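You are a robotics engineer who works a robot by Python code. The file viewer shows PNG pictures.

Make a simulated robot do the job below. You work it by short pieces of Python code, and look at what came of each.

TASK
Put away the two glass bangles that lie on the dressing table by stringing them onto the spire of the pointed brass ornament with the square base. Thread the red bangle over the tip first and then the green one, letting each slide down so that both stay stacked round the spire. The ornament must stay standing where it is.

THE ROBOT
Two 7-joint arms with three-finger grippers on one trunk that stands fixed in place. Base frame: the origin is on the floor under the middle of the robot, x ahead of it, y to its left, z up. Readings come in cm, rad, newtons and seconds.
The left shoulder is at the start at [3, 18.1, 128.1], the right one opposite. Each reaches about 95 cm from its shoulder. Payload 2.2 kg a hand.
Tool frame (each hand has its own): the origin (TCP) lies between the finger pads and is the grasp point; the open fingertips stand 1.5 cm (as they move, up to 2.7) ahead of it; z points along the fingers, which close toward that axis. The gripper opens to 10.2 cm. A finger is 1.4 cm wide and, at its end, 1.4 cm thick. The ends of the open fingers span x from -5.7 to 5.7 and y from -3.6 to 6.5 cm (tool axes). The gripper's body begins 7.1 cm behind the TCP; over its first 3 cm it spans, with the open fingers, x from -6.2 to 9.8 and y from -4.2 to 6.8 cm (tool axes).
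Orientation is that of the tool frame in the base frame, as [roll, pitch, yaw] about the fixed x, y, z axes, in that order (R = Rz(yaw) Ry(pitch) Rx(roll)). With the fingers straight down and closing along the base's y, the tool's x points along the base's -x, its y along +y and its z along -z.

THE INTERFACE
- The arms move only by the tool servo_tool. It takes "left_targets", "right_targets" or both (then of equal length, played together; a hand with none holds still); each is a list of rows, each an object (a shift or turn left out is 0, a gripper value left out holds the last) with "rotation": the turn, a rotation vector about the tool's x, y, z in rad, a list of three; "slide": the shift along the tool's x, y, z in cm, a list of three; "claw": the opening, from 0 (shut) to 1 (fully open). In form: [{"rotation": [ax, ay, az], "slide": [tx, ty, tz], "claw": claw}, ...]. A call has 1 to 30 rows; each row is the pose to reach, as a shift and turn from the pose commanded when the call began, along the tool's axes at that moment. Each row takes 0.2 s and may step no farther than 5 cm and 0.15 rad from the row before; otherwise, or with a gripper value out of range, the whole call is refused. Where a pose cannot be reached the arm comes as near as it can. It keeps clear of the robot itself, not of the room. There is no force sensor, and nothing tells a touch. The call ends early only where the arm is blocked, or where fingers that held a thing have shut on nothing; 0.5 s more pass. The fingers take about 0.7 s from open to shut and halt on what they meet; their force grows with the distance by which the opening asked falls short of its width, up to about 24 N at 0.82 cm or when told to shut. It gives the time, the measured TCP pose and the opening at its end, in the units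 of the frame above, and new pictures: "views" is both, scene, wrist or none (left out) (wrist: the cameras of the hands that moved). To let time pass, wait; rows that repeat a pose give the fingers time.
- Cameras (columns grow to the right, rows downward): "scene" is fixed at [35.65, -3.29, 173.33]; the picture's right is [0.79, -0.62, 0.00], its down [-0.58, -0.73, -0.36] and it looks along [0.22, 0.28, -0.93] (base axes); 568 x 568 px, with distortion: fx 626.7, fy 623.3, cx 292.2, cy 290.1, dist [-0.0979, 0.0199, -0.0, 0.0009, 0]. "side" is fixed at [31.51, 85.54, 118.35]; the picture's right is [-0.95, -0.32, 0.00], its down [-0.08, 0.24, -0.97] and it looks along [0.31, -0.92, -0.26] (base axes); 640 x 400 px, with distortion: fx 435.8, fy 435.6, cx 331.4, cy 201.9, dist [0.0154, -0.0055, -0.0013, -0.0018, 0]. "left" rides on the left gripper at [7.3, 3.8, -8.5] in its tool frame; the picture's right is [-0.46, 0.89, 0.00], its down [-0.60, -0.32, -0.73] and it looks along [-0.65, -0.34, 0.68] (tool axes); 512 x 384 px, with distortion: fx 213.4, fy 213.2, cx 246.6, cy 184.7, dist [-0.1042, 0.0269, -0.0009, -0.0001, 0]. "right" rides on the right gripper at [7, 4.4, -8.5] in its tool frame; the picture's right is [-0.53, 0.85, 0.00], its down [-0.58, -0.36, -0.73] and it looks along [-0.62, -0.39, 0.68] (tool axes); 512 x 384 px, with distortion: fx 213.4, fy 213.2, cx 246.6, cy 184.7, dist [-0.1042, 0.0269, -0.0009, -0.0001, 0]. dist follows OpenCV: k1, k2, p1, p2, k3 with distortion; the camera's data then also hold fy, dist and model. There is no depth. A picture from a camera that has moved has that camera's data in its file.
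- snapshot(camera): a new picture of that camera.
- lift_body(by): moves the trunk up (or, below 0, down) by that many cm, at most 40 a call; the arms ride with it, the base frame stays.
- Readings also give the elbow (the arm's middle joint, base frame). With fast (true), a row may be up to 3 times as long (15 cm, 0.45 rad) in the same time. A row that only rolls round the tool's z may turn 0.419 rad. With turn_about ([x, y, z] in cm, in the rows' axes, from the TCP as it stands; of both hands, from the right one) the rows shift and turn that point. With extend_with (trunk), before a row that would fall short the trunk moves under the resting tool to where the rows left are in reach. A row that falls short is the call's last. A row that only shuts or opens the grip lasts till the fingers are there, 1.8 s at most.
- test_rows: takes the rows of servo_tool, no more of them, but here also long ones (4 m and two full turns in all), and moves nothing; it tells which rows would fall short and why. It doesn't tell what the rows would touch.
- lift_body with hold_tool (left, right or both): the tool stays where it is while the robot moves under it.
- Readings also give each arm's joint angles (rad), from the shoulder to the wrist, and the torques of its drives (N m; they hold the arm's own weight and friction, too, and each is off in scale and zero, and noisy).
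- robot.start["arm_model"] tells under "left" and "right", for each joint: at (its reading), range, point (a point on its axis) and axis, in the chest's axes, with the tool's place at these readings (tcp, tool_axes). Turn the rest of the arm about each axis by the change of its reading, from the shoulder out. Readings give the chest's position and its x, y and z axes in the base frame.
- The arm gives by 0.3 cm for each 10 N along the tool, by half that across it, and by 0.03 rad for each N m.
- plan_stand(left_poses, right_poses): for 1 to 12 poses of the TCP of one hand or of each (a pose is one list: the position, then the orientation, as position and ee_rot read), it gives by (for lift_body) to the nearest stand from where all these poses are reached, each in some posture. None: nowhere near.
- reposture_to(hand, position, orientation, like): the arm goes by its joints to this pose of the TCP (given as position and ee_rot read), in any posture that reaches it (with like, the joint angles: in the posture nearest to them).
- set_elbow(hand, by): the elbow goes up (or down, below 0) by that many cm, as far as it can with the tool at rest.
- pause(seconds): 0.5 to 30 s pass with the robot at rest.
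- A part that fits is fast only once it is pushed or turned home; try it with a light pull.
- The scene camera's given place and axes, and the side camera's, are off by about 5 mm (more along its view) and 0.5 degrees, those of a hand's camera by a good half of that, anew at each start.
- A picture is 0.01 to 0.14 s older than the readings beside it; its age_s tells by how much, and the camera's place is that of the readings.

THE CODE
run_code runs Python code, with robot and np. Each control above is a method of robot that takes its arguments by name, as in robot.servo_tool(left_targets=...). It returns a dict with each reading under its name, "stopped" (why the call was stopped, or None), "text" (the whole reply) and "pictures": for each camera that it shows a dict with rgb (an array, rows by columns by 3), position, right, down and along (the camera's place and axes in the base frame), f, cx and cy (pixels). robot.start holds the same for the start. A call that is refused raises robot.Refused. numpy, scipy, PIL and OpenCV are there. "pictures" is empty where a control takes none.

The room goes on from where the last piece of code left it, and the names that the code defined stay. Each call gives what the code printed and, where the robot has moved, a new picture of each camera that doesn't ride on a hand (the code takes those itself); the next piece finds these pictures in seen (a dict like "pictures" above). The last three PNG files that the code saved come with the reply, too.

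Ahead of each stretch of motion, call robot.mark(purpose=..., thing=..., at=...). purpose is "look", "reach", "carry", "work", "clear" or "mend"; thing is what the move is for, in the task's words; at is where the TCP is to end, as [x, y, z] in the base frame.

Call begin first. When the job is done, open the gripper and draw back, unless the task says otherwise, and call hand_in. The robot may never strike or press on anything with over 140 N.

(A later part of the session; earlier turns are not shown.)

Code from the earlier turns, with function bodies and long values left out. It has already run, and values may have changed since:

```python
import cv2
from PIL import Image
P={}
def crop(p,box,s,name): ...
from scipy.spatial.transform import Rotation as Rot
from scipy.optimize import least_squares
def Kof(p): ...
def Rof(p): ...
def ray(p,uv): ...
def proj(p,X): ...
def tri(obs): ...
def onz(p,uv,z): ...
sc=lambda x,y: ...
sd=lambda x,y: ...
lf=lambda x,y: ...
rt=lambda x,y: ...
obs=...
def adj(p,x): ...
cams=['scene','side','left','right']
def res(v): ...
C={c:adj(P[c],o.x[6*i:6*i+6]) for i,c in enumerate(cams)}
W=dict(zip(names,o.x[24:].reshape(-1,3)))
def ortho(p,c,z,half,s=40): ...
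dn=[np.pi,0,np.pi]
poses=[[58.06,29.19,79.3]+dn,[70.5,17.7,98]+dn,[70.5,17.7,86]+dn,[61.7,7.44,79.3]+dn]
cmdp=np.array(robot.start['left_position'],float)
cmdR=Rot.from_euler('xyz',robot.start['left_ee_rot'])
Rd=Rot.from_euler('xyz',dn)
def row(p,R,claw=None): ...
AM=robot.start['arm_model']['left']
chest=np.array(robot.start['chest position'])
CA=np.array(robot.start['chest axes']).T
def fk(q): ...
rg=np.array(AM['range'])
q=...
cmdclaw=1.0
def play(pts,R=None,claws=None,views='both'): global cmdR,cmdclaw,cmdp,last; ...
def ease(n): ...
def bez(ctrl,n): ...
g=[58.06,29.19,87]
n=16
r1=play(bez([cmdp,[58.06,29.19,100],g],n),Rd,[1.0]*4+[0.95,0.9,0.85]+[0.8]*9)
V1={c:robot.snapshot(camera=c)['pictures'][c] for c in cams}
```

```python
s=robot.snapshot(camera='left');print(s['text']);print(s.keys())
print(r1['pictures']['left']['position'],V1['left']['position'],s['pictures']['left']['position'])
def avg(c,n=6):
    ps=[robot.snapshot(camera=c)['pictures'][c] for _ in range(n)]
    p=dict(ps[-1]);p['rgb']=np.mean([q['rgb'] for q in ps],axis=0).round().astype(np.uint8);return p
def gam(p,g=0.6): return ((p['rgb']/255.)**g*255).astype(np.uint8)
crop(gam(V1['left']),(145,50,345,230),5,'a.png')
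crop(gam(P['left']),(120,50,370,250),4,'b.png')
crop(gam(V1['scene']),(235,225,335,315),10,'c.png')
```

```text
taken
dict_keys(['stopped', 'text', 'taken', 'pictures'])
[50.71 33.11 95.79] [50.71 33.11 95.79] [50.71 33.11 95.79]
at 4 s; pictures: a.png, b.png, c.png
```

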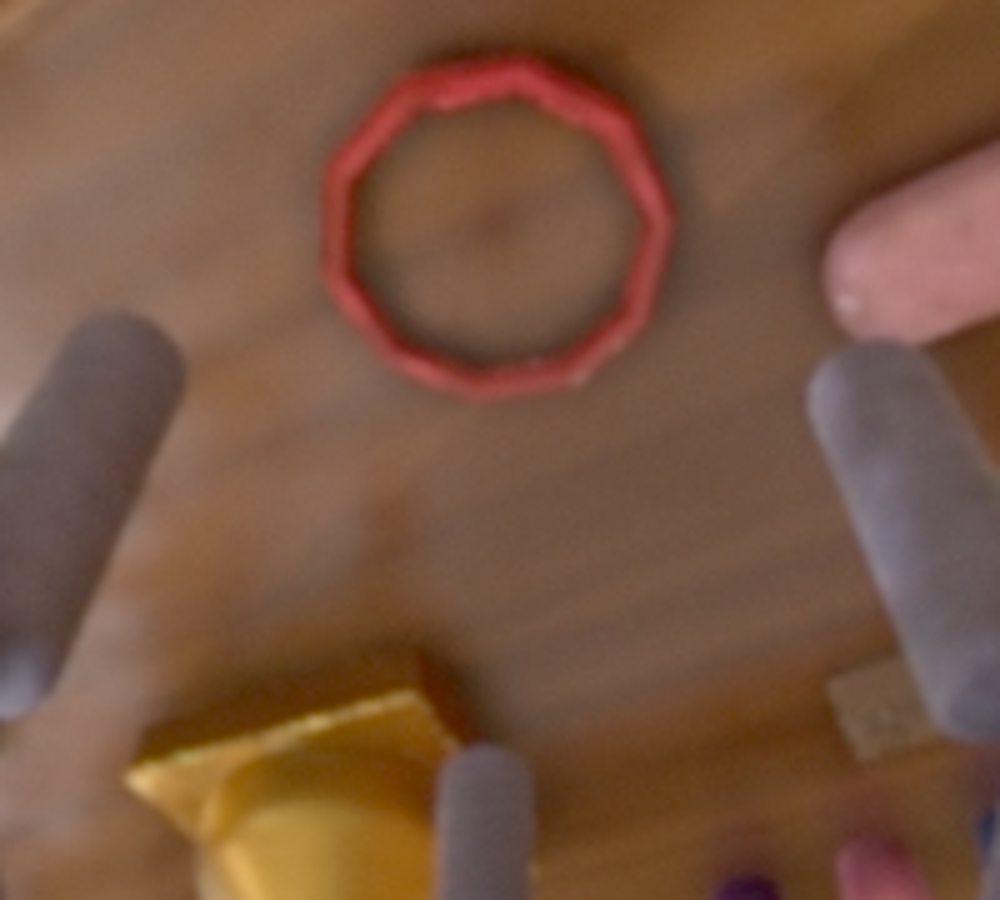

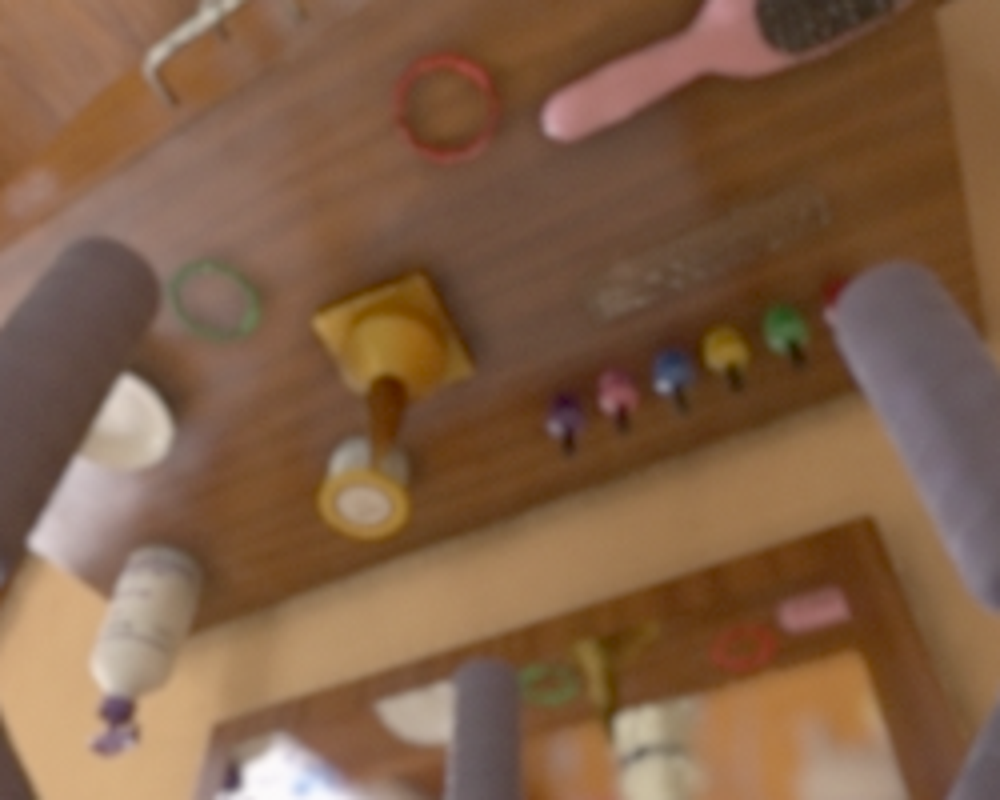

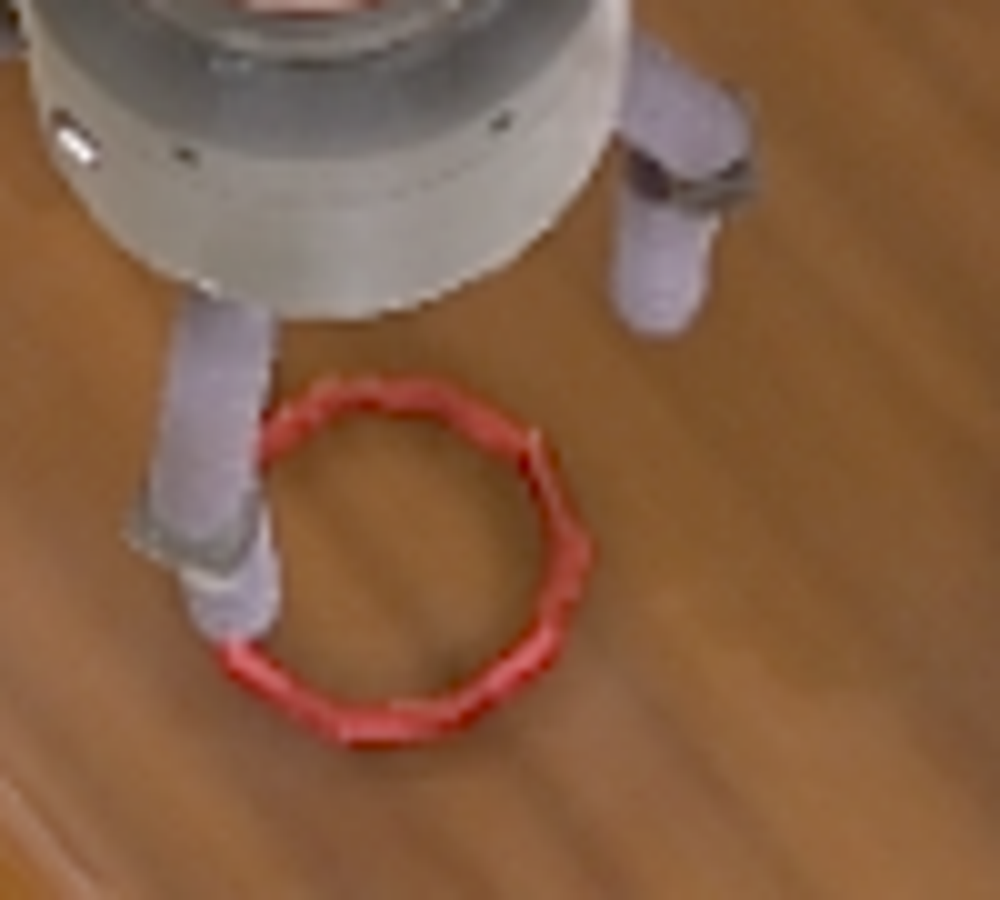

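```python
def cv_(x0,y0,s): return lambda x,y:(x0+(x+.5)/s-.5,y0+(y+.5)/s-.5)
def ringpts(p,pc,c,col,r0=2.95,skip=None,n=60,Rm=np.eye(3)):
    im=p['rgb'].astype(np.float32);sm=im.sum(2)+20
    f=((im[...,0]-1.6*im[...,1]+.6*im[...,2])/sm if col=='red' else (im[...,1]-im[...,0])/sm).astype(np.float32)
    out=[];rs=np.arange(r0-.9,r0+.9,.03)
    for t in np.linspace(0,2*np.pi,n,endpoint=False):
        uv=proj(pc,np.array(c)+np.c_[rs*np.cos(t),rs*np.sin(t),0*rs]@Rm.T).astype(np.float32)
        v=cv2.remap(f,uv[None,:,0],uv[None,:,1],cv2.INTER_LINEAR)[0]
        b=max(v[:6].mean(),v[-6:].mean())
        if v.max()-b<.08: continue
        w=np.clip(v-(b+v.max())/2,0,None);out.append((uv*w[:,None]).sum(0)/w.sum())
    return np.array(out)
def pose(r,h='left'): return np.array(r[h+'_position'],float),Rot.from_euler('xyz',r[h+'_ee_rot'])
T0=pose(robot.start);T1=pose(r1);TR=pose(robot.start,'right')
views={'scene':(P['scene'],0,None),'side':(P['side'],1,None),'left':(P['left'],2,'T0'),'right':(P['right'],3,'TR'),'l1':(V1['left'],2,'T1')}
TT={'T0':T0,'T1':T1,'TR':TR}
a=cv_(145,50,5);b=cv_(120,50,4);c_=cv_(235,225,10);d_=cv_(60,20,5);e_=cv_(340,0,8)
obs2={k:dict(v) for k,v in obs.items()}
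obs2['c1']['l1']=a(413,690);obs2['c2']['l1']=a(124,775);obs2['tip']['l1']=(202.3,319)
for k in ['red','green']: obs2[k]={'side':obs[k]['side']}
rings=[('red','scene',ringpts(P['scene'],C['scene'],W['red'],'red')),('red','left',ringpts(P['left'],C['left'],W['red'],'red')),('red','l1',ringpts(V1['left'],V1['left'],onz(V1['left'],a(497,235),77.1),'red')),
('green','scene',ringpts(P['scene'],C['scene'],W['green'],'green')),('green','left',ringpts(P['left'],C['left'],W['green'],'green')),('green','right',ringpts(P['right'],C['right'],W['green'],'green'))]
print([len(r[2]) for r in rings])
FA={'A':-30,'B':90,'C':210}
# (view, pose, state, finger, outline points)
fing=[('l1','T1',1,'A',[a(80,328),a(120,312),a(160,328),a(185,370)]),('l1','T1',1,'B',[a(808,395),a(830,355),a(875,340),a(920,350)]),('l1','T1',1,'C',[a(442,770),a(460,749),a(487,743),a(515,752),a(531,778)]),
('left','T0',0,'A',[b(68,250),b(100,236),b(135,250),b(158,290)]),('left','T0',0,'B',[b(835,305),b(855,273),b(895,261),b(930,275)]),('left','T0',0,'C',[b(456,672),b(486,658),b(515,672)]),
('scene','T1',1,'A',[c_(190,610),c_(232,643),c_(277,605)]),('scene','T1',1,'C',[c_(615,300),c_(658,336),c_(703,295)]),
('scene','T0',0,'A',[d_(330,644),d_(365,612),d_(298,622)]),('scene','T0',0,'C',[d_(742,386),d_(773,360),d_(710,368)]),
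('side','T1',1,'A',[sd(678,499),sd(656,490),sd(700,490)]),('side','T1',1,'B',[sd(418,611),sd(394,600),sd(443,600)])]
fcen=[('side','T0',0,'A',e_(120,477)),('side','TR',0,'C',e_(277,611)),('side','TR',0,'B',e_(397,607)),('side','TR',0,'A',e_(647,609))]
widths=[10.0,7.95]
def onplane(p,uv,o,n):
    d=np.atleast_2d(ray(p,uv));return p['position']+d*(((o-p['position'])@n)/(d@n))[:,None]
def solve():
    global Cc,Wc,sol
    tk=list(TT);names=list(obs2);nT=len(tk);nS=len(widths)
    def unpack(v):
        i=24;dT=v[i:i+6*nT].reshape(-1,6);i+=6*nT;X=v[i:i+3*len(names)].reshape(-1,3);i+=3*len(names);rp=v[i:i+4];st=v[i+4:].reshape(-1,2)
        T={k:(TT[k][0]+x[:3],Rot.from_rotvec(x[3:])*TT[k][1]) for k,x in zip(tk,dT)};Cc={}
        for k,(p,ci,t) in views.items():
            x=v[6*ci:6*ci+6]
            if t is None: Cc[k]=adj(p,x)
            else:
                R=TT[t][1];q=adj(p,np.r_[R.apply(x[:3]),R.apply(x[3:])]);y=dT[tk.index(t)]
                Cc[k]=adj(q,np.r_[y[:3]+np.cross(y[3:],q['position']-TT[t][0]),y[3:]])
        return dT,dict(zip(names,X)),rp,st,T,Cc
    def res(v):
        dT,X,rp,st,T,Cc=unpack(v);r=[]
        for i in range(4):
            s=1 if i<2 else .6;r+=list(v[6*i:6*i+3]/(.4*s))+list(v[6*i+3:6*i+6]/(.007*s))
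        r+=list((dT/[.04,.04,.04,.002,.002,.002]).ravel())
        for n in names:
            for c,uv in obs2[n].items(): r+=list((proj(Cc[c],X[n])[0]-uv)/.6)
        for n,c,uv in rings:
            if len(uv)<5: continue
            Q=onplane(Cc[c],uv,X[n],np.array([0,0,1.]))-X[n];j=0 if n=='red' else 2
            th=(np.arctan2(Q[:,1],Q[:,0])-rp[j+1])%(np.pi/5)-np.pi/10
            px=np.linalg.norm(X[n]-Cc[c]['position'])/Cc[c]['f']
            r+=list((np.hypot(Q[:,0],Q[:,1])*np.cos(th)-rp[j])/(px*1.0))
        for c,t,s,f,uv in fing:
            an=np.radians(FA[f]);o_=T[t][0]+T[t][1].apply([st[s,0]*np.cos(an),st[s,0]*np.sin(an),st[s,1]])
            Q=onplane(Cc[c],uv,o_,T[t][1].apply([0,0,1]));px=np.linalg.norm(o_-Cc[c]['position'])/Cc[c]['f']
            r+=list((np.linalg.norm(Q-o_,axis=1)-.68)/(px*.8))
        for c,t,s,f,uv in fcen:
            an=np.radians(FA[f]);o_=T[t][0]+T[t][1].apply([st[s,0]*np.cos(an),st[s,0]*np.sin(an),st[s,1]])
            r+=list((proj(Cc[c],o_)[0]-uv)/.6)
        r+=list((st[:,0]-(np.array(widths)/2+.75))/.1)+[(st[0,1]-1.52)/.05]
        return np.array(r)
    v0=np.r_[np.zeros(24+6*nT),np.array([W[n] for n in names]).ravel(),2.9,0,2.9,0,np.array([[w/2+.75,2] for w in widths]).ravel()]
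    sol=least_squares(res,v0,loss='soft_l1',x_scale='jac');dT,Wc,rp,st,T,Cc=unpack(sol.x)
    sg=unpack(np.sqrt(np.diag(np.linalg.inv(sol.jac.T@sol.jac))))
    print('cost',sol.cost,len(sol.fun),'max',np.abs(sol.fun).max());print(sol.x[:24].reshape(4,6).round(3));print(dT.round(3))
    for n in names: print(n,Wc[n].round(2),sg[1][n].round(2))
    print('ring',rp.round(3),'fingers',st.round(2),sg[3].round(2))
solve()
Image.fromarray(ortho(Cc['l1'],Wc['red'],Wc['red'][2],7,60)).save('a.png')
```

```text
[60, 60, 60, 60, 12, 60]
cost 42.05764388885667 453 max 3.607003829240701
[[ 0.262 -0.493 -0.064  0.001 -0.004 -0.005]
 [-0.285  0.841  0.092  0.001  0.004 -0.006]
 [ 0.272  0.335  0.503  0.001  0.001  0.003]
 [ 0.024 -0.451  0.36   0.006  0.002  0.007]]
[[-0.009  0.009 -0.001  0.     0.002  0.   ]
 [ 0.01  -0.003  0.018 -0.002 -0.     0.001]
 [-0.002 -0.006 -0.016 -0.001  0.    -0.001]]
red [58.24 29.02 75.69] [0.07 0.06 0.14]
green [61.84  6.93 75.87] [0.1  0.1  0.18]
tip [71.   17.35 91.23] [0.11 0.1  0.21]
c1 [66.8  22.12 77.45] [0.12 0.1  0.15]
c2 [65.99 13.22 77.51] [0.1  0.11 0.15]
c3 [74.98 12.42 77.13] [0.42 0.22 0.87]
c4 [75.87 21.03 77.11] [0.25 0.3  0.28]
jar [81.05  7.92 80.75] [0.16 0.15 0.2 ]
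ring [ 2.936  0.02   2.925 -0.005] fingers [[5.79 1.5 ]
 [4.77 2.53]] [[0.04 0.05]
 [0.04 0.07]]
at 4 s; pictures: a.png
```

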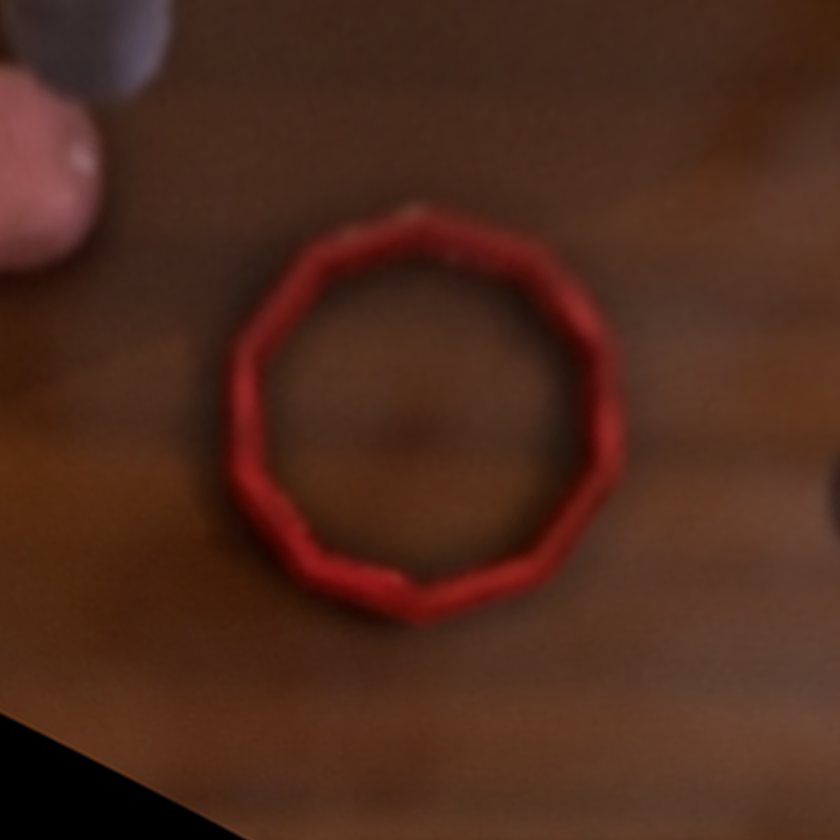

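```python
robot.mark(purpose='reach',thing='red bangle',at=[58.24,29.02,78.2])
r2=play(bez([cmdp,[58.26,29.03,80.4]],6))
V2={c:avg(c,3) for c in cams}
crop(gam(V2['left']),(145,60,345,240),5,'a.png')
crop(gam(V2['side']),(240,290,340,390),10,'b.png')
crop(gam(V2['scene']),(235,225,335,325),10,'c.png')
```

```text
stopped None t 6.2 pos [58.34, 28.95, 80.83] cmd [58.26 29.03 80.4 ] rot [-3.142, 0.004, 3.141] w 7.92 tq [-5.6, -17.93, -19.67, -6.14, -0.04, -0.4, -0.05] chest [0.4, 0.1, 127.86]
at 6 s; pictures: scene, side, a.png, b.png, c.png
```

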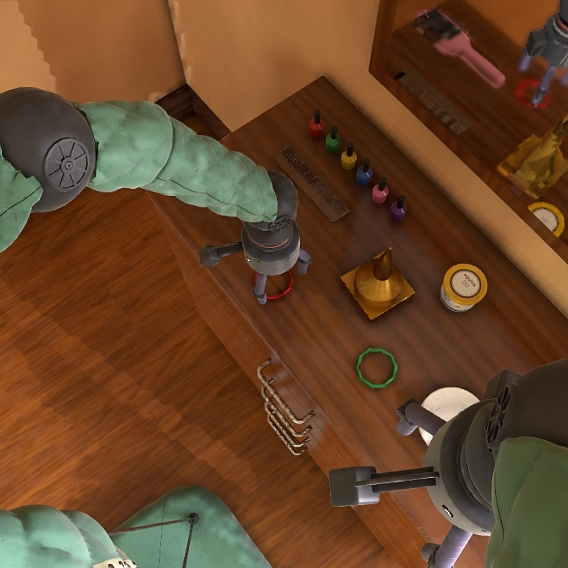

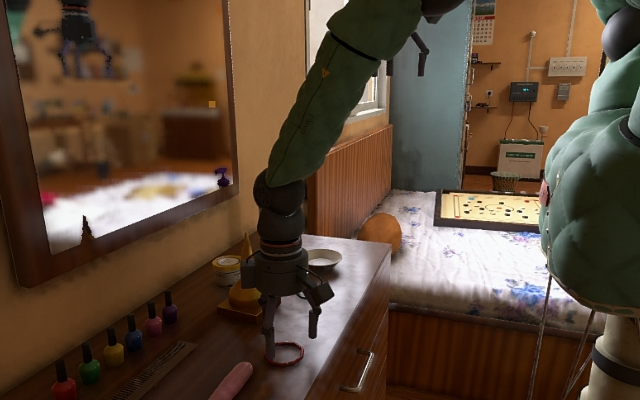

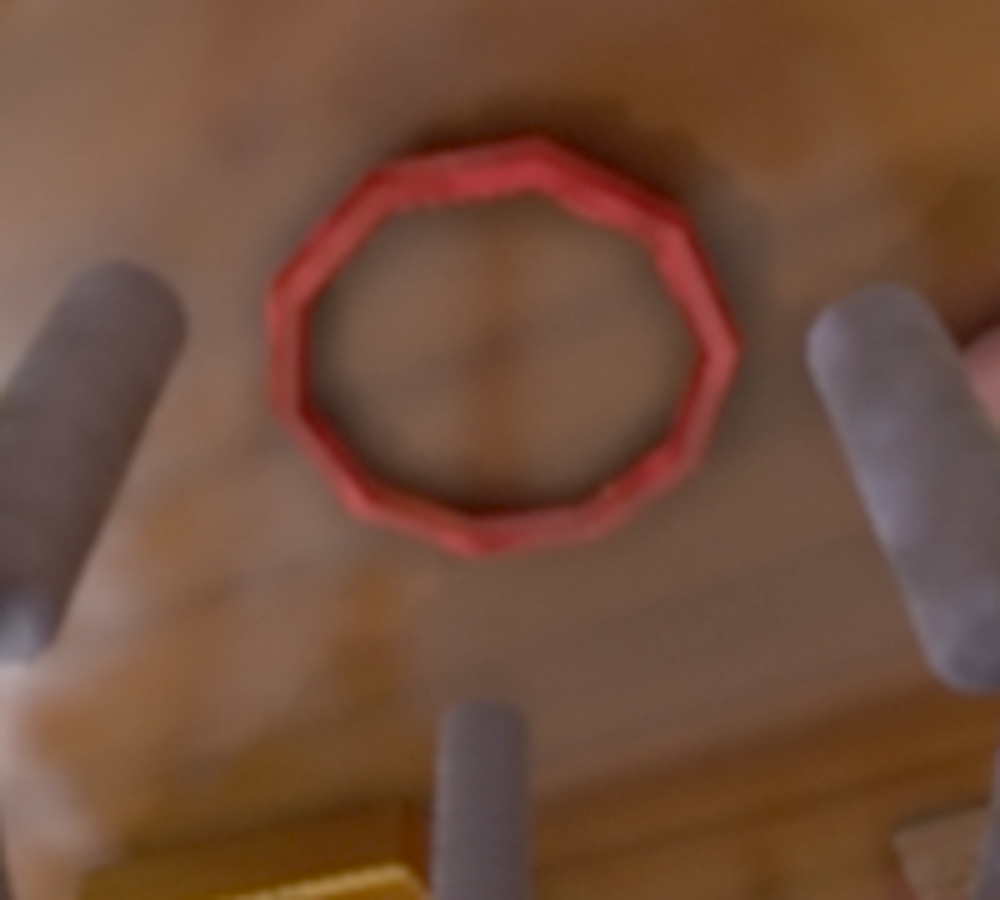

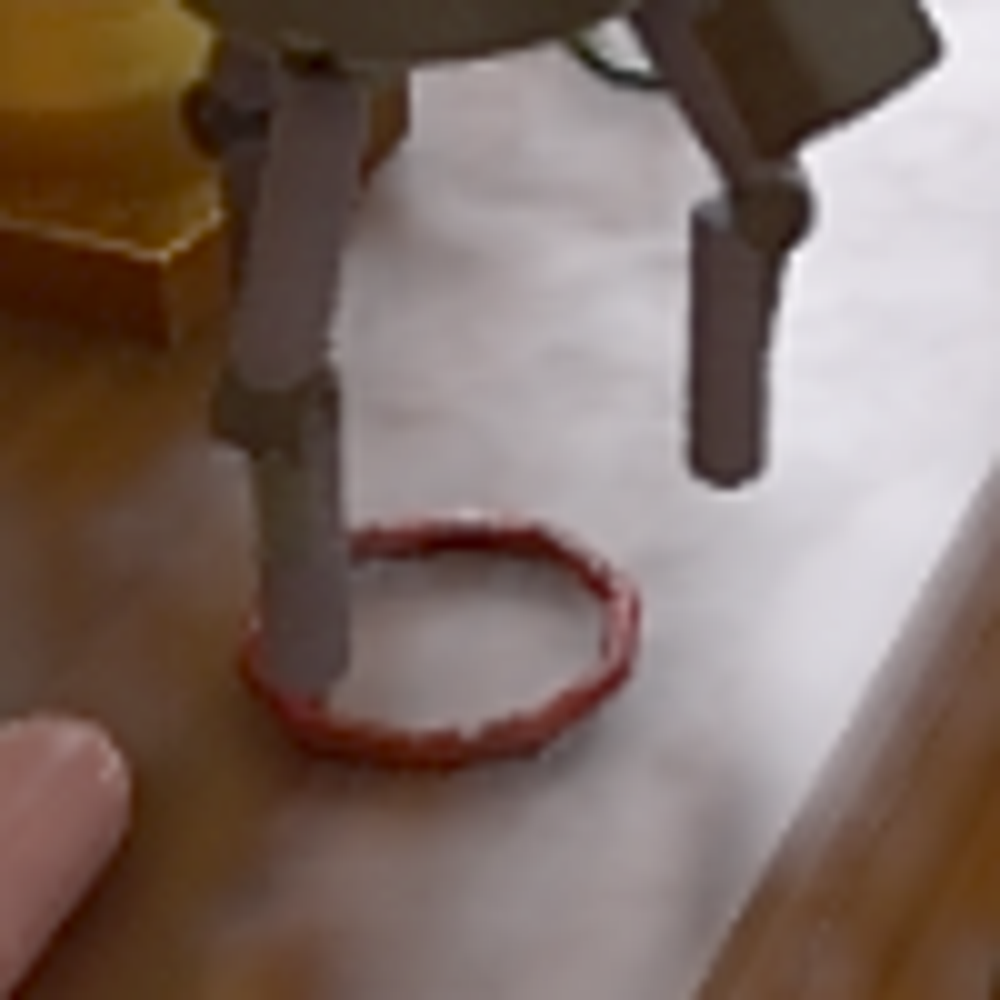

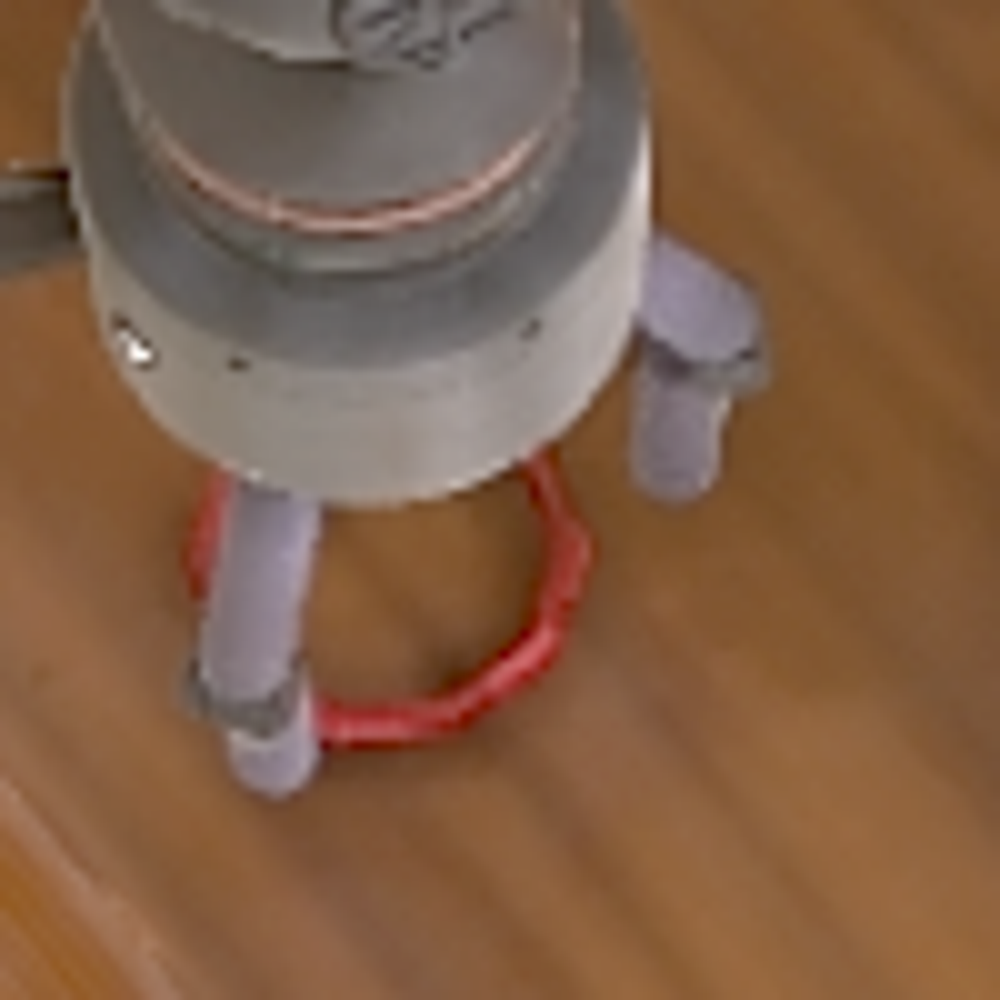

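```python
TT['T2']=pose(r2);views['l2']=(V2['left'],2,'T2')
a2=cv_(145,60,5);s2=cv_(240,290,10)
cl2=adj(V2['left'],np.r_[TT['T2'][1].apply(sol.x[12:15]),TT['T2'][1].apply(sol.x[15:18])])
rings.append(('red','l2',ringpts(V2['left'],cl2,Wc['red'],'red')))
obs2['c1']['l2']=a2(402,864)
fing+=[('side','T2',1,'A',[s2(730,490),s2(692,470),s2(766,470)]),('side','T2',1,'B',[s2(310,692),s2(350,668)]),
('scene','T2',1,'A',[c_(234,765),c_(276,799),c_(317,760)]),('scene','T2',1,'C',[c_(633,465),c_(675,502),c_(718,465)])]
W.update(Wc);solve()
for k,t in [('left','T0'),('l1','T1'),('l2','T2')]: print(TT[t][1].inv().apply(views[k][0]['position']-TT[t][0]))
def over(p,pc,box,s,curves,name):
    im=Image.fromarray(gam(p)).crop(box);im=np.array(im.resize((im.width*s,im.height*s),Image.BICUBIC))
    for X,col in curves:
        uv=(proj(pc,X)-box[:2]+.5)*s-.5
        cv2.polylines(im,[(uv*16).astype(np.int32)],False,col,1,cv2.LINE_AA,4)
    Image.fromarray(im).save(name)
def poly(c,ap,dz,ph=0.02,n=10):
    t=ph+np.arange(n+1)*2*np.pi/n;r=ap/np.cos(np.pi/n);return np.array(c)+np.c_[r*np.cos(t),r*np.sin(t),0*t+dz]
cur=[(poly(Wc['red'],2.93+dr,dz),(0,255,0) if dz>0 else (0,255,255)) for dr in (-.2,.2) for dz in (-.3,.3)]
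over(V2['left'],Cc['l2'],(185,75,305,185),8,cur,'a.png')
over(P['side'],Cc['side'],(255,330,315,375),16,cur,'b.png')
crop(gam(V2['left']),(185,75,305,185),8,'c.png')
```

```text
cost 56.61809127591202 530 max 3.4022068414589057
[[ 0.241 -0.437 -0.138  0.001 -0.004 -0.006]
 [-0.217  0.756  0.072  0.001  0.004 -0.006]
 [ 0.239  0.327  0.55   0.002  0.001  0.003]
 [ 0.006 -0.388  0.375  0.006  0.001  0.008]]
[[-0.007  0.004 -0.002 -0.     0.001  0.   ]
 [ 0.022 -0.018  0.085 -0.004 -0.001  0.001]
 [-0.001 -0.006 -0.014 -0.001  0.    -0.001]
 [-0.013  0.02  -0.025  0.001  0.001  0.   ]]
red [58.23 28.99 75.87] [0.06 0.05 0.11]
green [61.85  6.96 75.97] [0.09 0.09 0.16]
tip [70.99 17.37 91.29] [0.11 0.1  0.2 ]
c1 [66.79 22.11 77.55] [0.1  0.09 0.13]
c2 [65.99 13.24 77.62] [0.09 0.1  0.15]
c3 [74.97 12.44 77.21] [0.42 0.21 0.87]
c4 [75.88 21.01 77.19] [0.24 0.29 0.28]
jar [81.02  7.95 80.86] [0.15 0.14 0.19]
ring [2.927 0.018 2.92  0.007] fingers [[5.77 1.5 ]
 [4.76 2.51]] [[0.04 0.06]
 [0.03 0.07]]
[ 7.27831184  3.81321607 -8.67811961]
[ 7.29858927  3.92909661 -8.44766207]
[ 7.32796384  3.81913594 -8.58782549]
at 6 s; pictures: a.png, b.png, c.png
```

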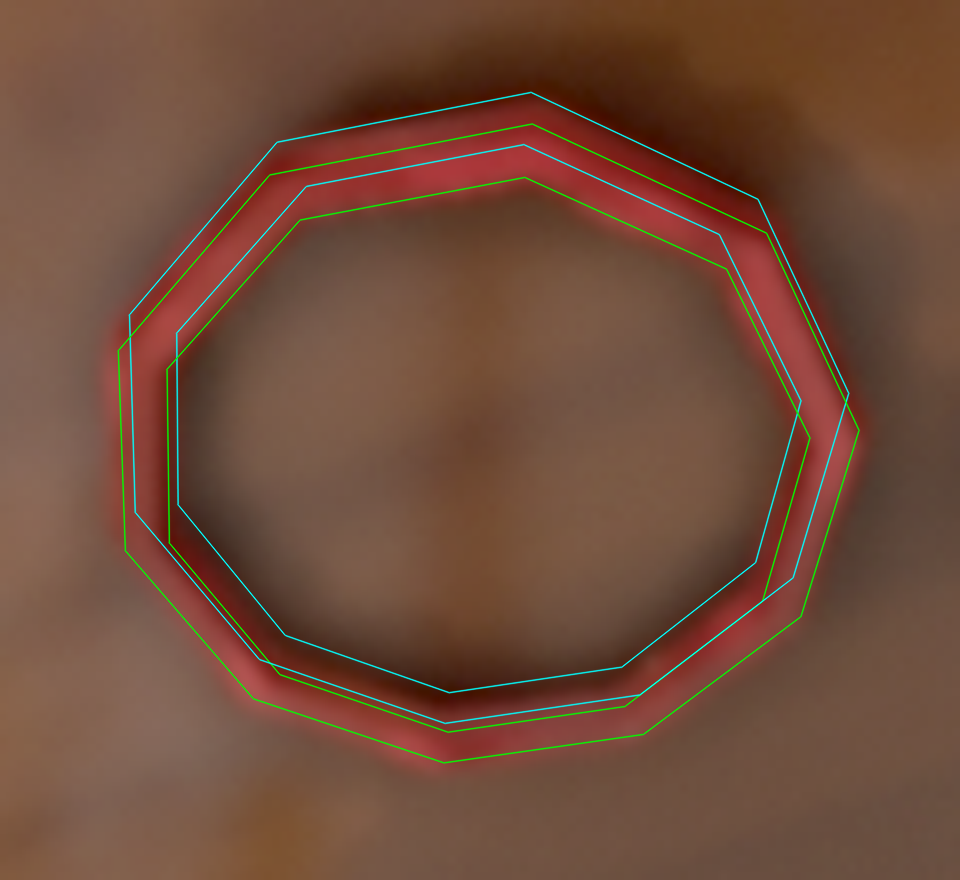

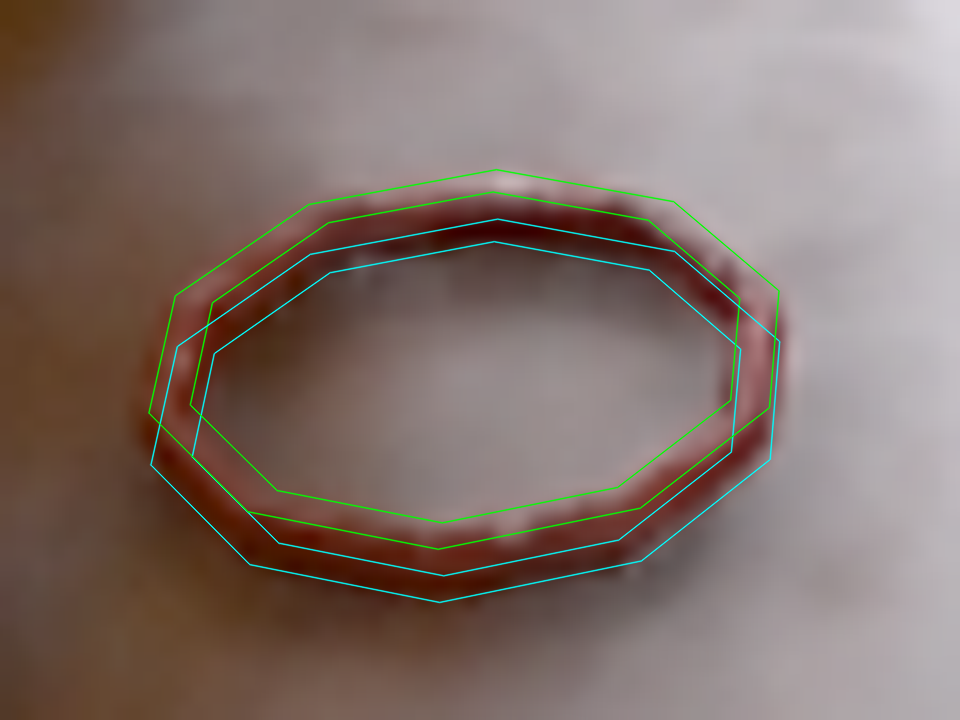

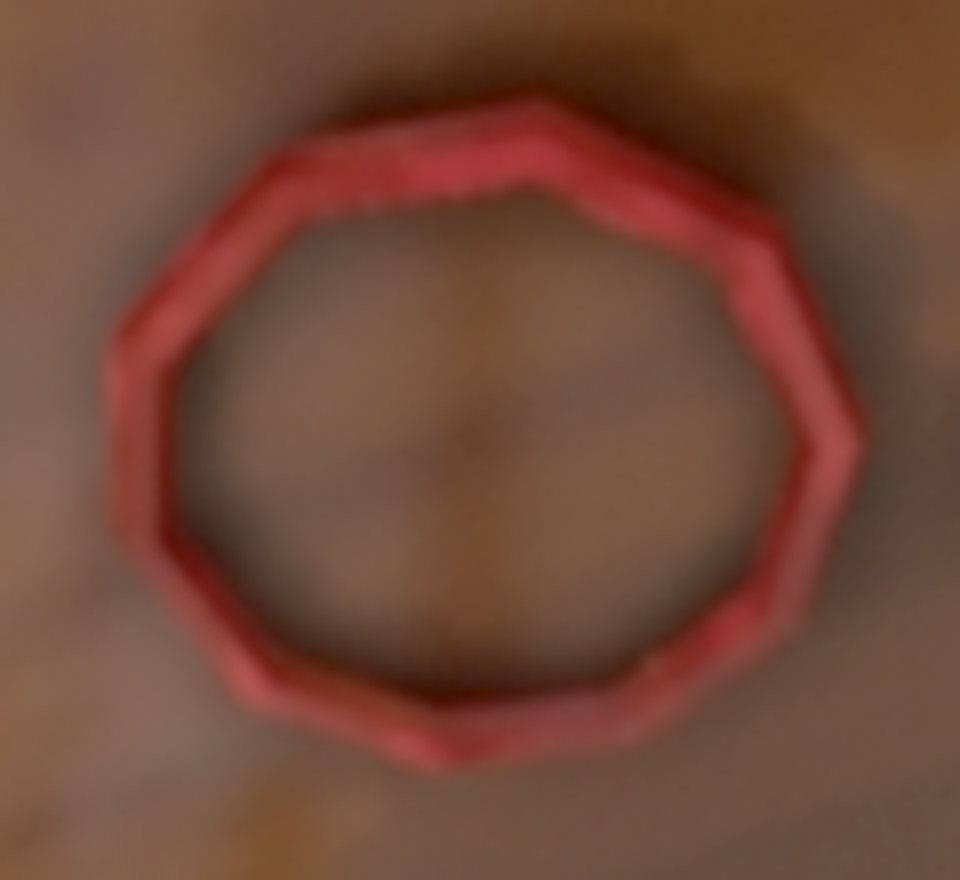

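```python
mp=np.array([7.3,3.83,-8.53])
mR=Rot.from_matrix(np.array([TT[t][1].inv().as_matrix()@Rof(views[k][0]).T for k,t in [('left','T0'),('l1','T1'),('l2','T2')]])).mean()
def addview(k,t,p,r):
    tp,tR=pose(r);Rc=Rot.from_matrix(Rof(p).T)*mR.inv()
    R=Rot.concatenate([tR,Rc]).mean();pos=(tp+p['position']-R.apply(mp))/2
    q=dict(p);q['position']=pos+R.apply(mp);M=(R*mR).as_matrix();q['right'],q['down'],q['along']=M.T
    TT[t]=(pos,R);views[k]=(q,2,t);print(t,pos.round(2),R.as_euler('xyz').round(4))
addview('left','T0',P['left'],robot.start);addview('l1','T1',V1['left'],r1);addview('l2','T2',V2['left'],r2)
solve()
```

```text
T0 [ 50.52  37.39 122.93] [-3.1400e+00 -1.8000e-03  3.1405e+00]
T1 [58.04 29.23 87.33] [-3.1415  0.0033 -3.1414]
T2 [58.32 28.94 80.86] [-3.1414  0.0035  3.1407]
cost 48.282194035488445 530 max 4.21173402934907
[[ 0.234 -0.547 -0.2    0.003 -0.005 -0.006]
 [-0.122  0.44   0.203  0.002  0.002 -0.007]
 [ 0.233  0.367  0.357  0.001 -0.     0.003]
 [-0.017 -0.334  0.301  0.004  0.001  0.007]]
[[-0.005  0.007 -0.002 -0.     0.001  0.   ]
 [ 0.016 -0.005  0.049 -0.001 -0.     0.001]
 [ 0.002 -0.005 -0.011 -0.001  0.    -0.001]
 [-0.015  0.003 -0.021  0.     0.    -0.   ]]
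red [58.25 29.05 76.11] [0.05 0.04 0.1 ]
green [61.84  7.06 76.23] [0.09 0.09 0.16]
tip [70.94 17.4  91.54] [0.11 0.1  0.2 ]
c1 [66.78 22.18 77.8 ] [0.1  0.08 0.12]
c2 [65.97 13.32 77.86] [0.09 0.1  0.14]
c3 [74.93 12.53 77.47] [0.42 0.21 0.87]
c4 [75.78 21.11 77.53] [0.24 0.29 0.27]
jar [80.95  8.03 81.12] [0.15 0.13 0.18]
ring [2.919 0.018 2.914 0.025] fingers [[5.8  1.5 ]
 [4.74 2.18]] [[0.04 0.05]
 [0.03 0.07]]
at 6 s; pictures: none, as the robot has not moved
```

```python
robot.mark(purpose='reach',thing='red bangle',at=[58.25,29.04,78.4])
pts=list(bez([cmdp,[58.20,29.12,77.98]],5))
pts+=[pts[-1]]*2
r3=play(pts,None,[None]*5+[0.68,0.575])
V3={c:avg(c,3) for c in cams}
crop(gam(V3['left']),(145,70,345,230),5,'a.png')
crop(gam(V3['side']),(240,300,340,390),10,'b.png')
```

```text
stopped None t 8.8 pos [58.27, 29.18, 78.39] cmd [58.2  29.12 77.98] rot [-3.141, 0.002, -3.138] w 6.34 tq [-5.1, -15.78, -18.57, -6.48, 0.06, -0.48, -0.12] chest [0.35, 0.09, 127.86]
at 9 s; pictures: scene, side, a.png, b.png
```

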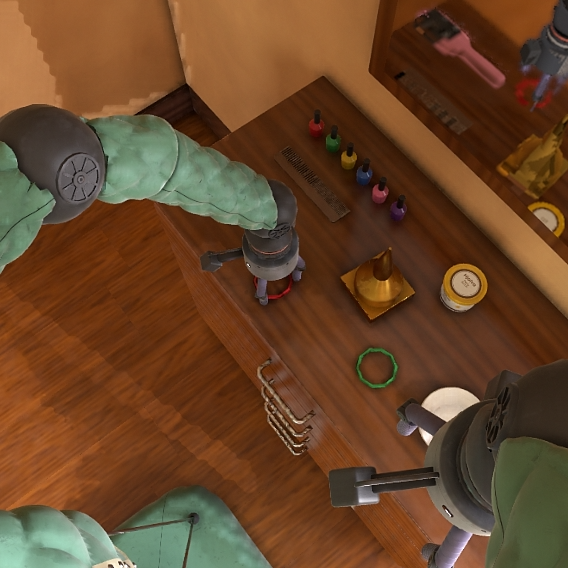

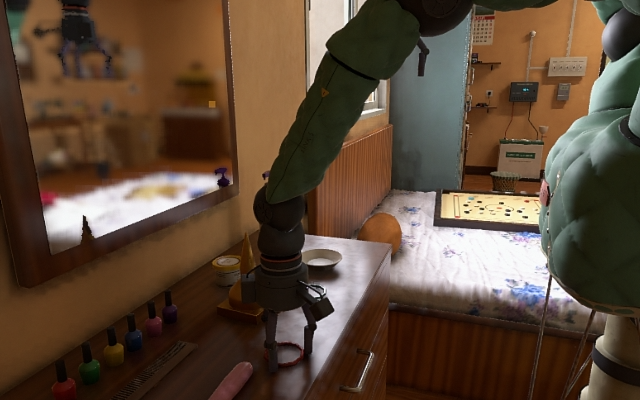

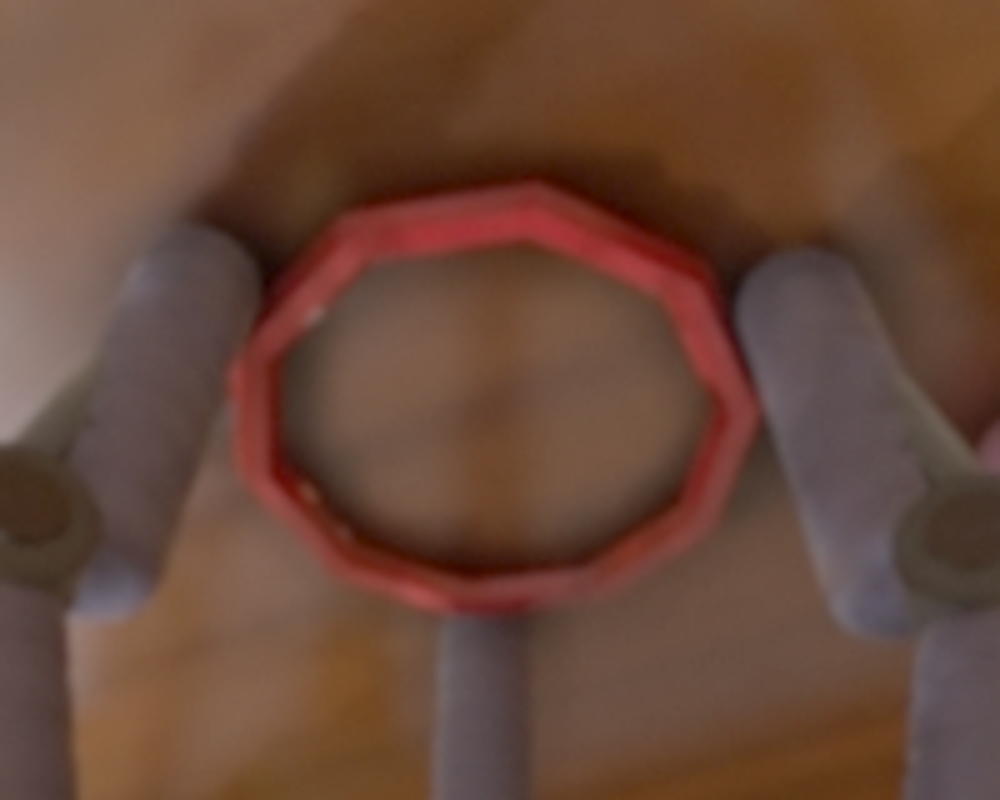

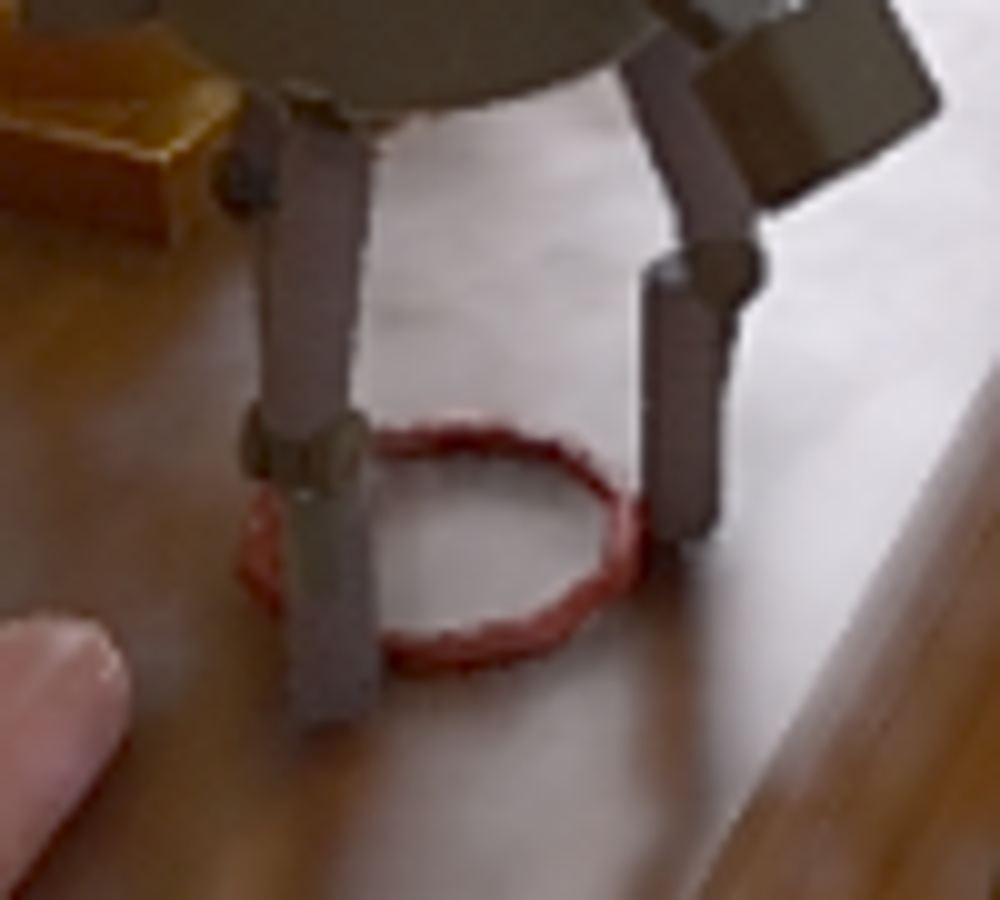

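```python
def mask(p,col):
    im=p['rgb'][95:205,180:310].astype(float)
    return (im[...,0]>2.2*im[...,1])&(im[...,2]>.75*im[...,1]) if col=='red' else im[...,1]>1.15*im[...,0]
def iou(a,b): return (a&b).sum()/max(1,(a|b).sum())
off=np.array([.04,-.03,.42])
tip=Wc['tip'].copy()
robot.mark(purpose='carry',thing='red bangle',at=[70.94,17.4,85.3])
hov=np.r_[tip[:2],95.6]-off
up=cmdp+[0,0,3]
path=bez([up,np.r_[up[:2],96],[63,24.7,99],np.r_[hov[:2],98.5],hov],14)
print(np.c_[np.linalg.norm(path[:,:2]-tip[:2],axis=1),path[:,2]+.4-2.5-tip[2]].round(1))
r=play(bez([cmdp,up],4),views='wrist')
q=iou(mask(r['pictures']['left'],'red'),mask(V3['left'],'red'));print(q)
if q>.6 and r['left_grip_width']>6.15:
    r4=play(path)
V4={c:avg(c,3) for c in cams}
crop(gam(V4['left']),(145,50,345,230),5,'a.png')
crop(gam(V4['side']),(195,170,315,330),6,'b.png')
crop(gam(V4['right']),(372,0,512,140),6,'c.png')
```

```text
[[ 17.3 -12.2]
 [ 17.3 -11. ]
 [ 17.2  -9.2]
 [ 16.8  -6.9]
 [ 16.2  -4.2]
 [ 15.   -1.5]
 [ 13.    1. ]
 [ 10.4   2.7]
 [  7.6   3.6]
 [  4.9   3.9]
 [  2.5   3.6]
 [  0.9   2.9]
 [  0.1   2. ]
 [  0.1   1.5]]
stopped None t 10.0 pos [58.08, 29.13, 81.21] cmd [58.2  29.12 80.98] rot [-3.141, 0.0, -3.138] w 6.34 tq [-5.15, -17.52, -20.39, -5.86, 0.1, -0.26, -0.2] chest [0.41, 0.1, 127.85]
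0.7666174298375185
stopped None t 13.8 pos [71.0, 17.5, 95.46] cmd [70.9  17.43 95.18] rot [3.141, 0.004, -3.138] w 6.34 tq [-6.38, -19.49, -23.77, -10.11, 0.02, -0.29, -0.2] chest [0.44, 0.05, 127.86]
at 21 s; pictures: scene, side, a.png, b.png, c.png
```

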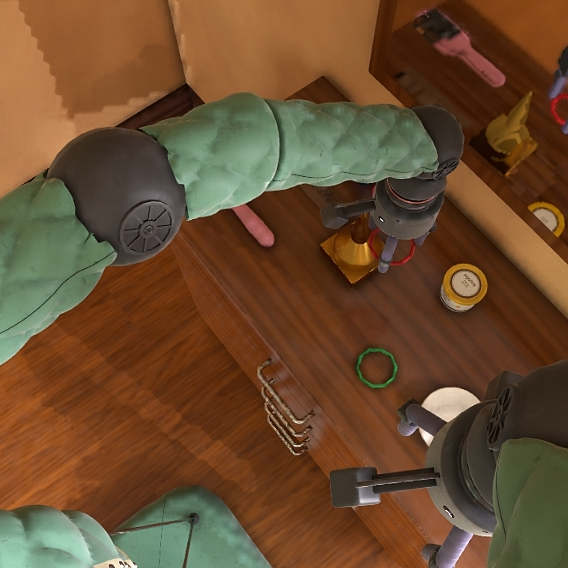

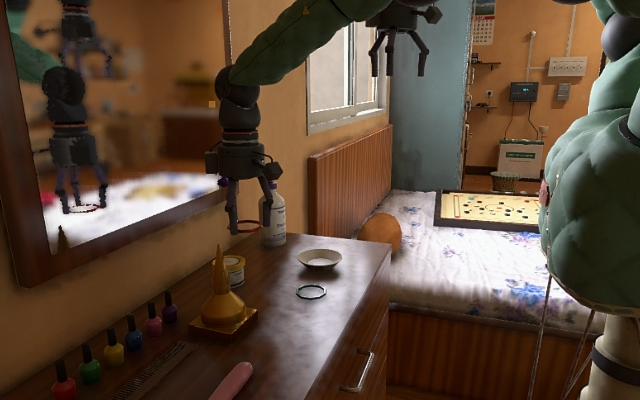

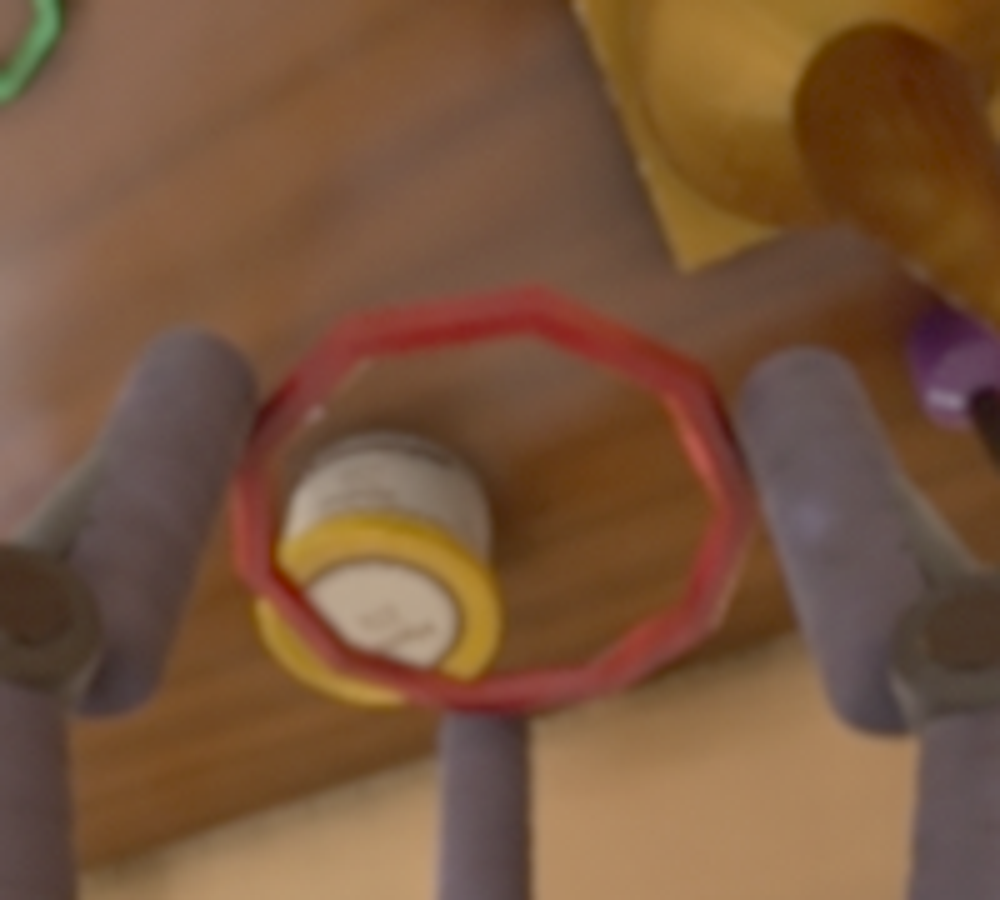

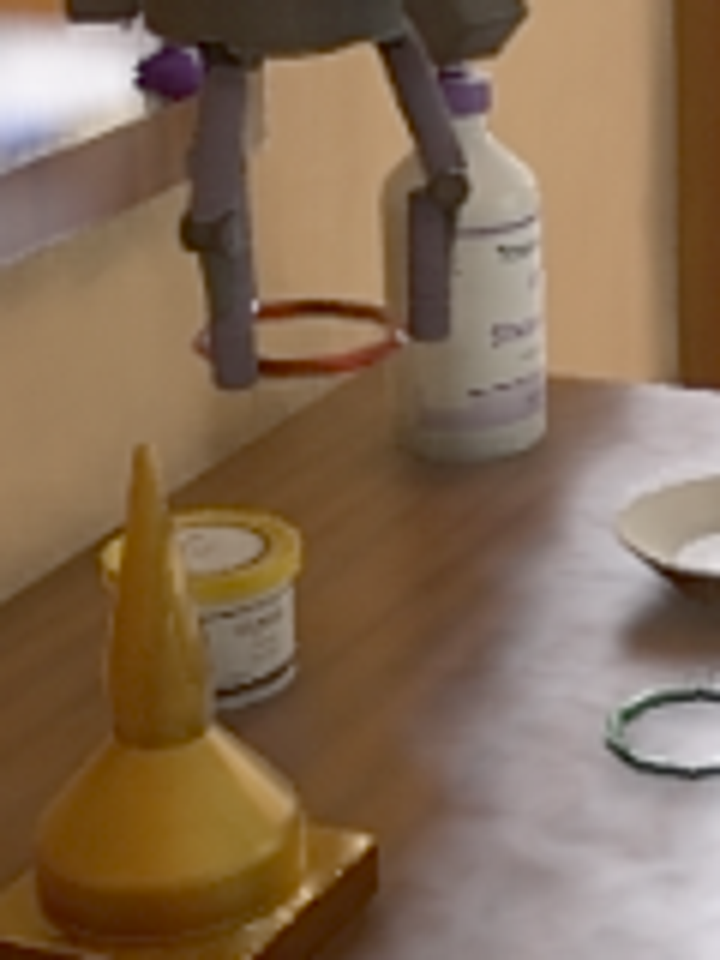

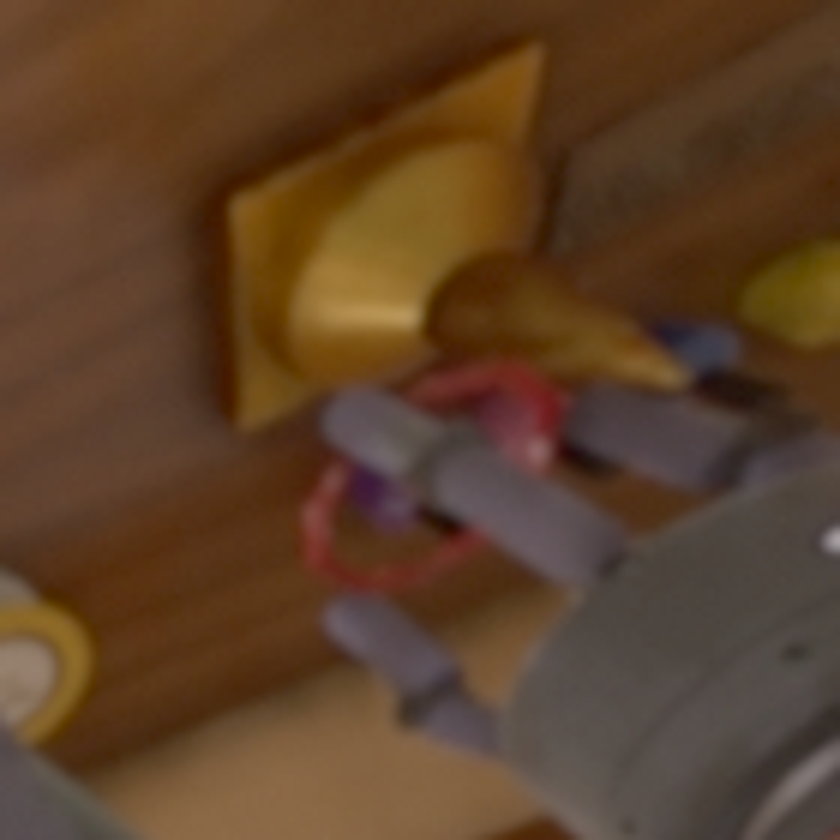

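```python
V5={c:robot.snapshot(camera=c)['pictures'][c] for c in cams}
box=(300,190,460,330)
ims=[P['scene'],V3['scene'],r4['pictures']['scene'],V5['scene']]
t=[np.array(Image.fromarray(gam(p)).crop(box).resize((480,420),Image.BICUBIC)) for p in ims]
Image.fromarray(np.vstack([np.hstack(t[:2]),np.hstack(t[2:])])).save('a.png')
t=[gam(p) for p in [V3['left'],r['pictures']['left'],r4['pictures']['left'],V5['left']]]
Image.fromarray(np.vstack([np.hstack(t[:2]),np.hstack(t[2:])])).save('b.png')
crop(gam(V5['side']),(170,200,310,350),6,'c.png')
```

```text
at 25 s; pictures: a.png, b.png, c.png
```

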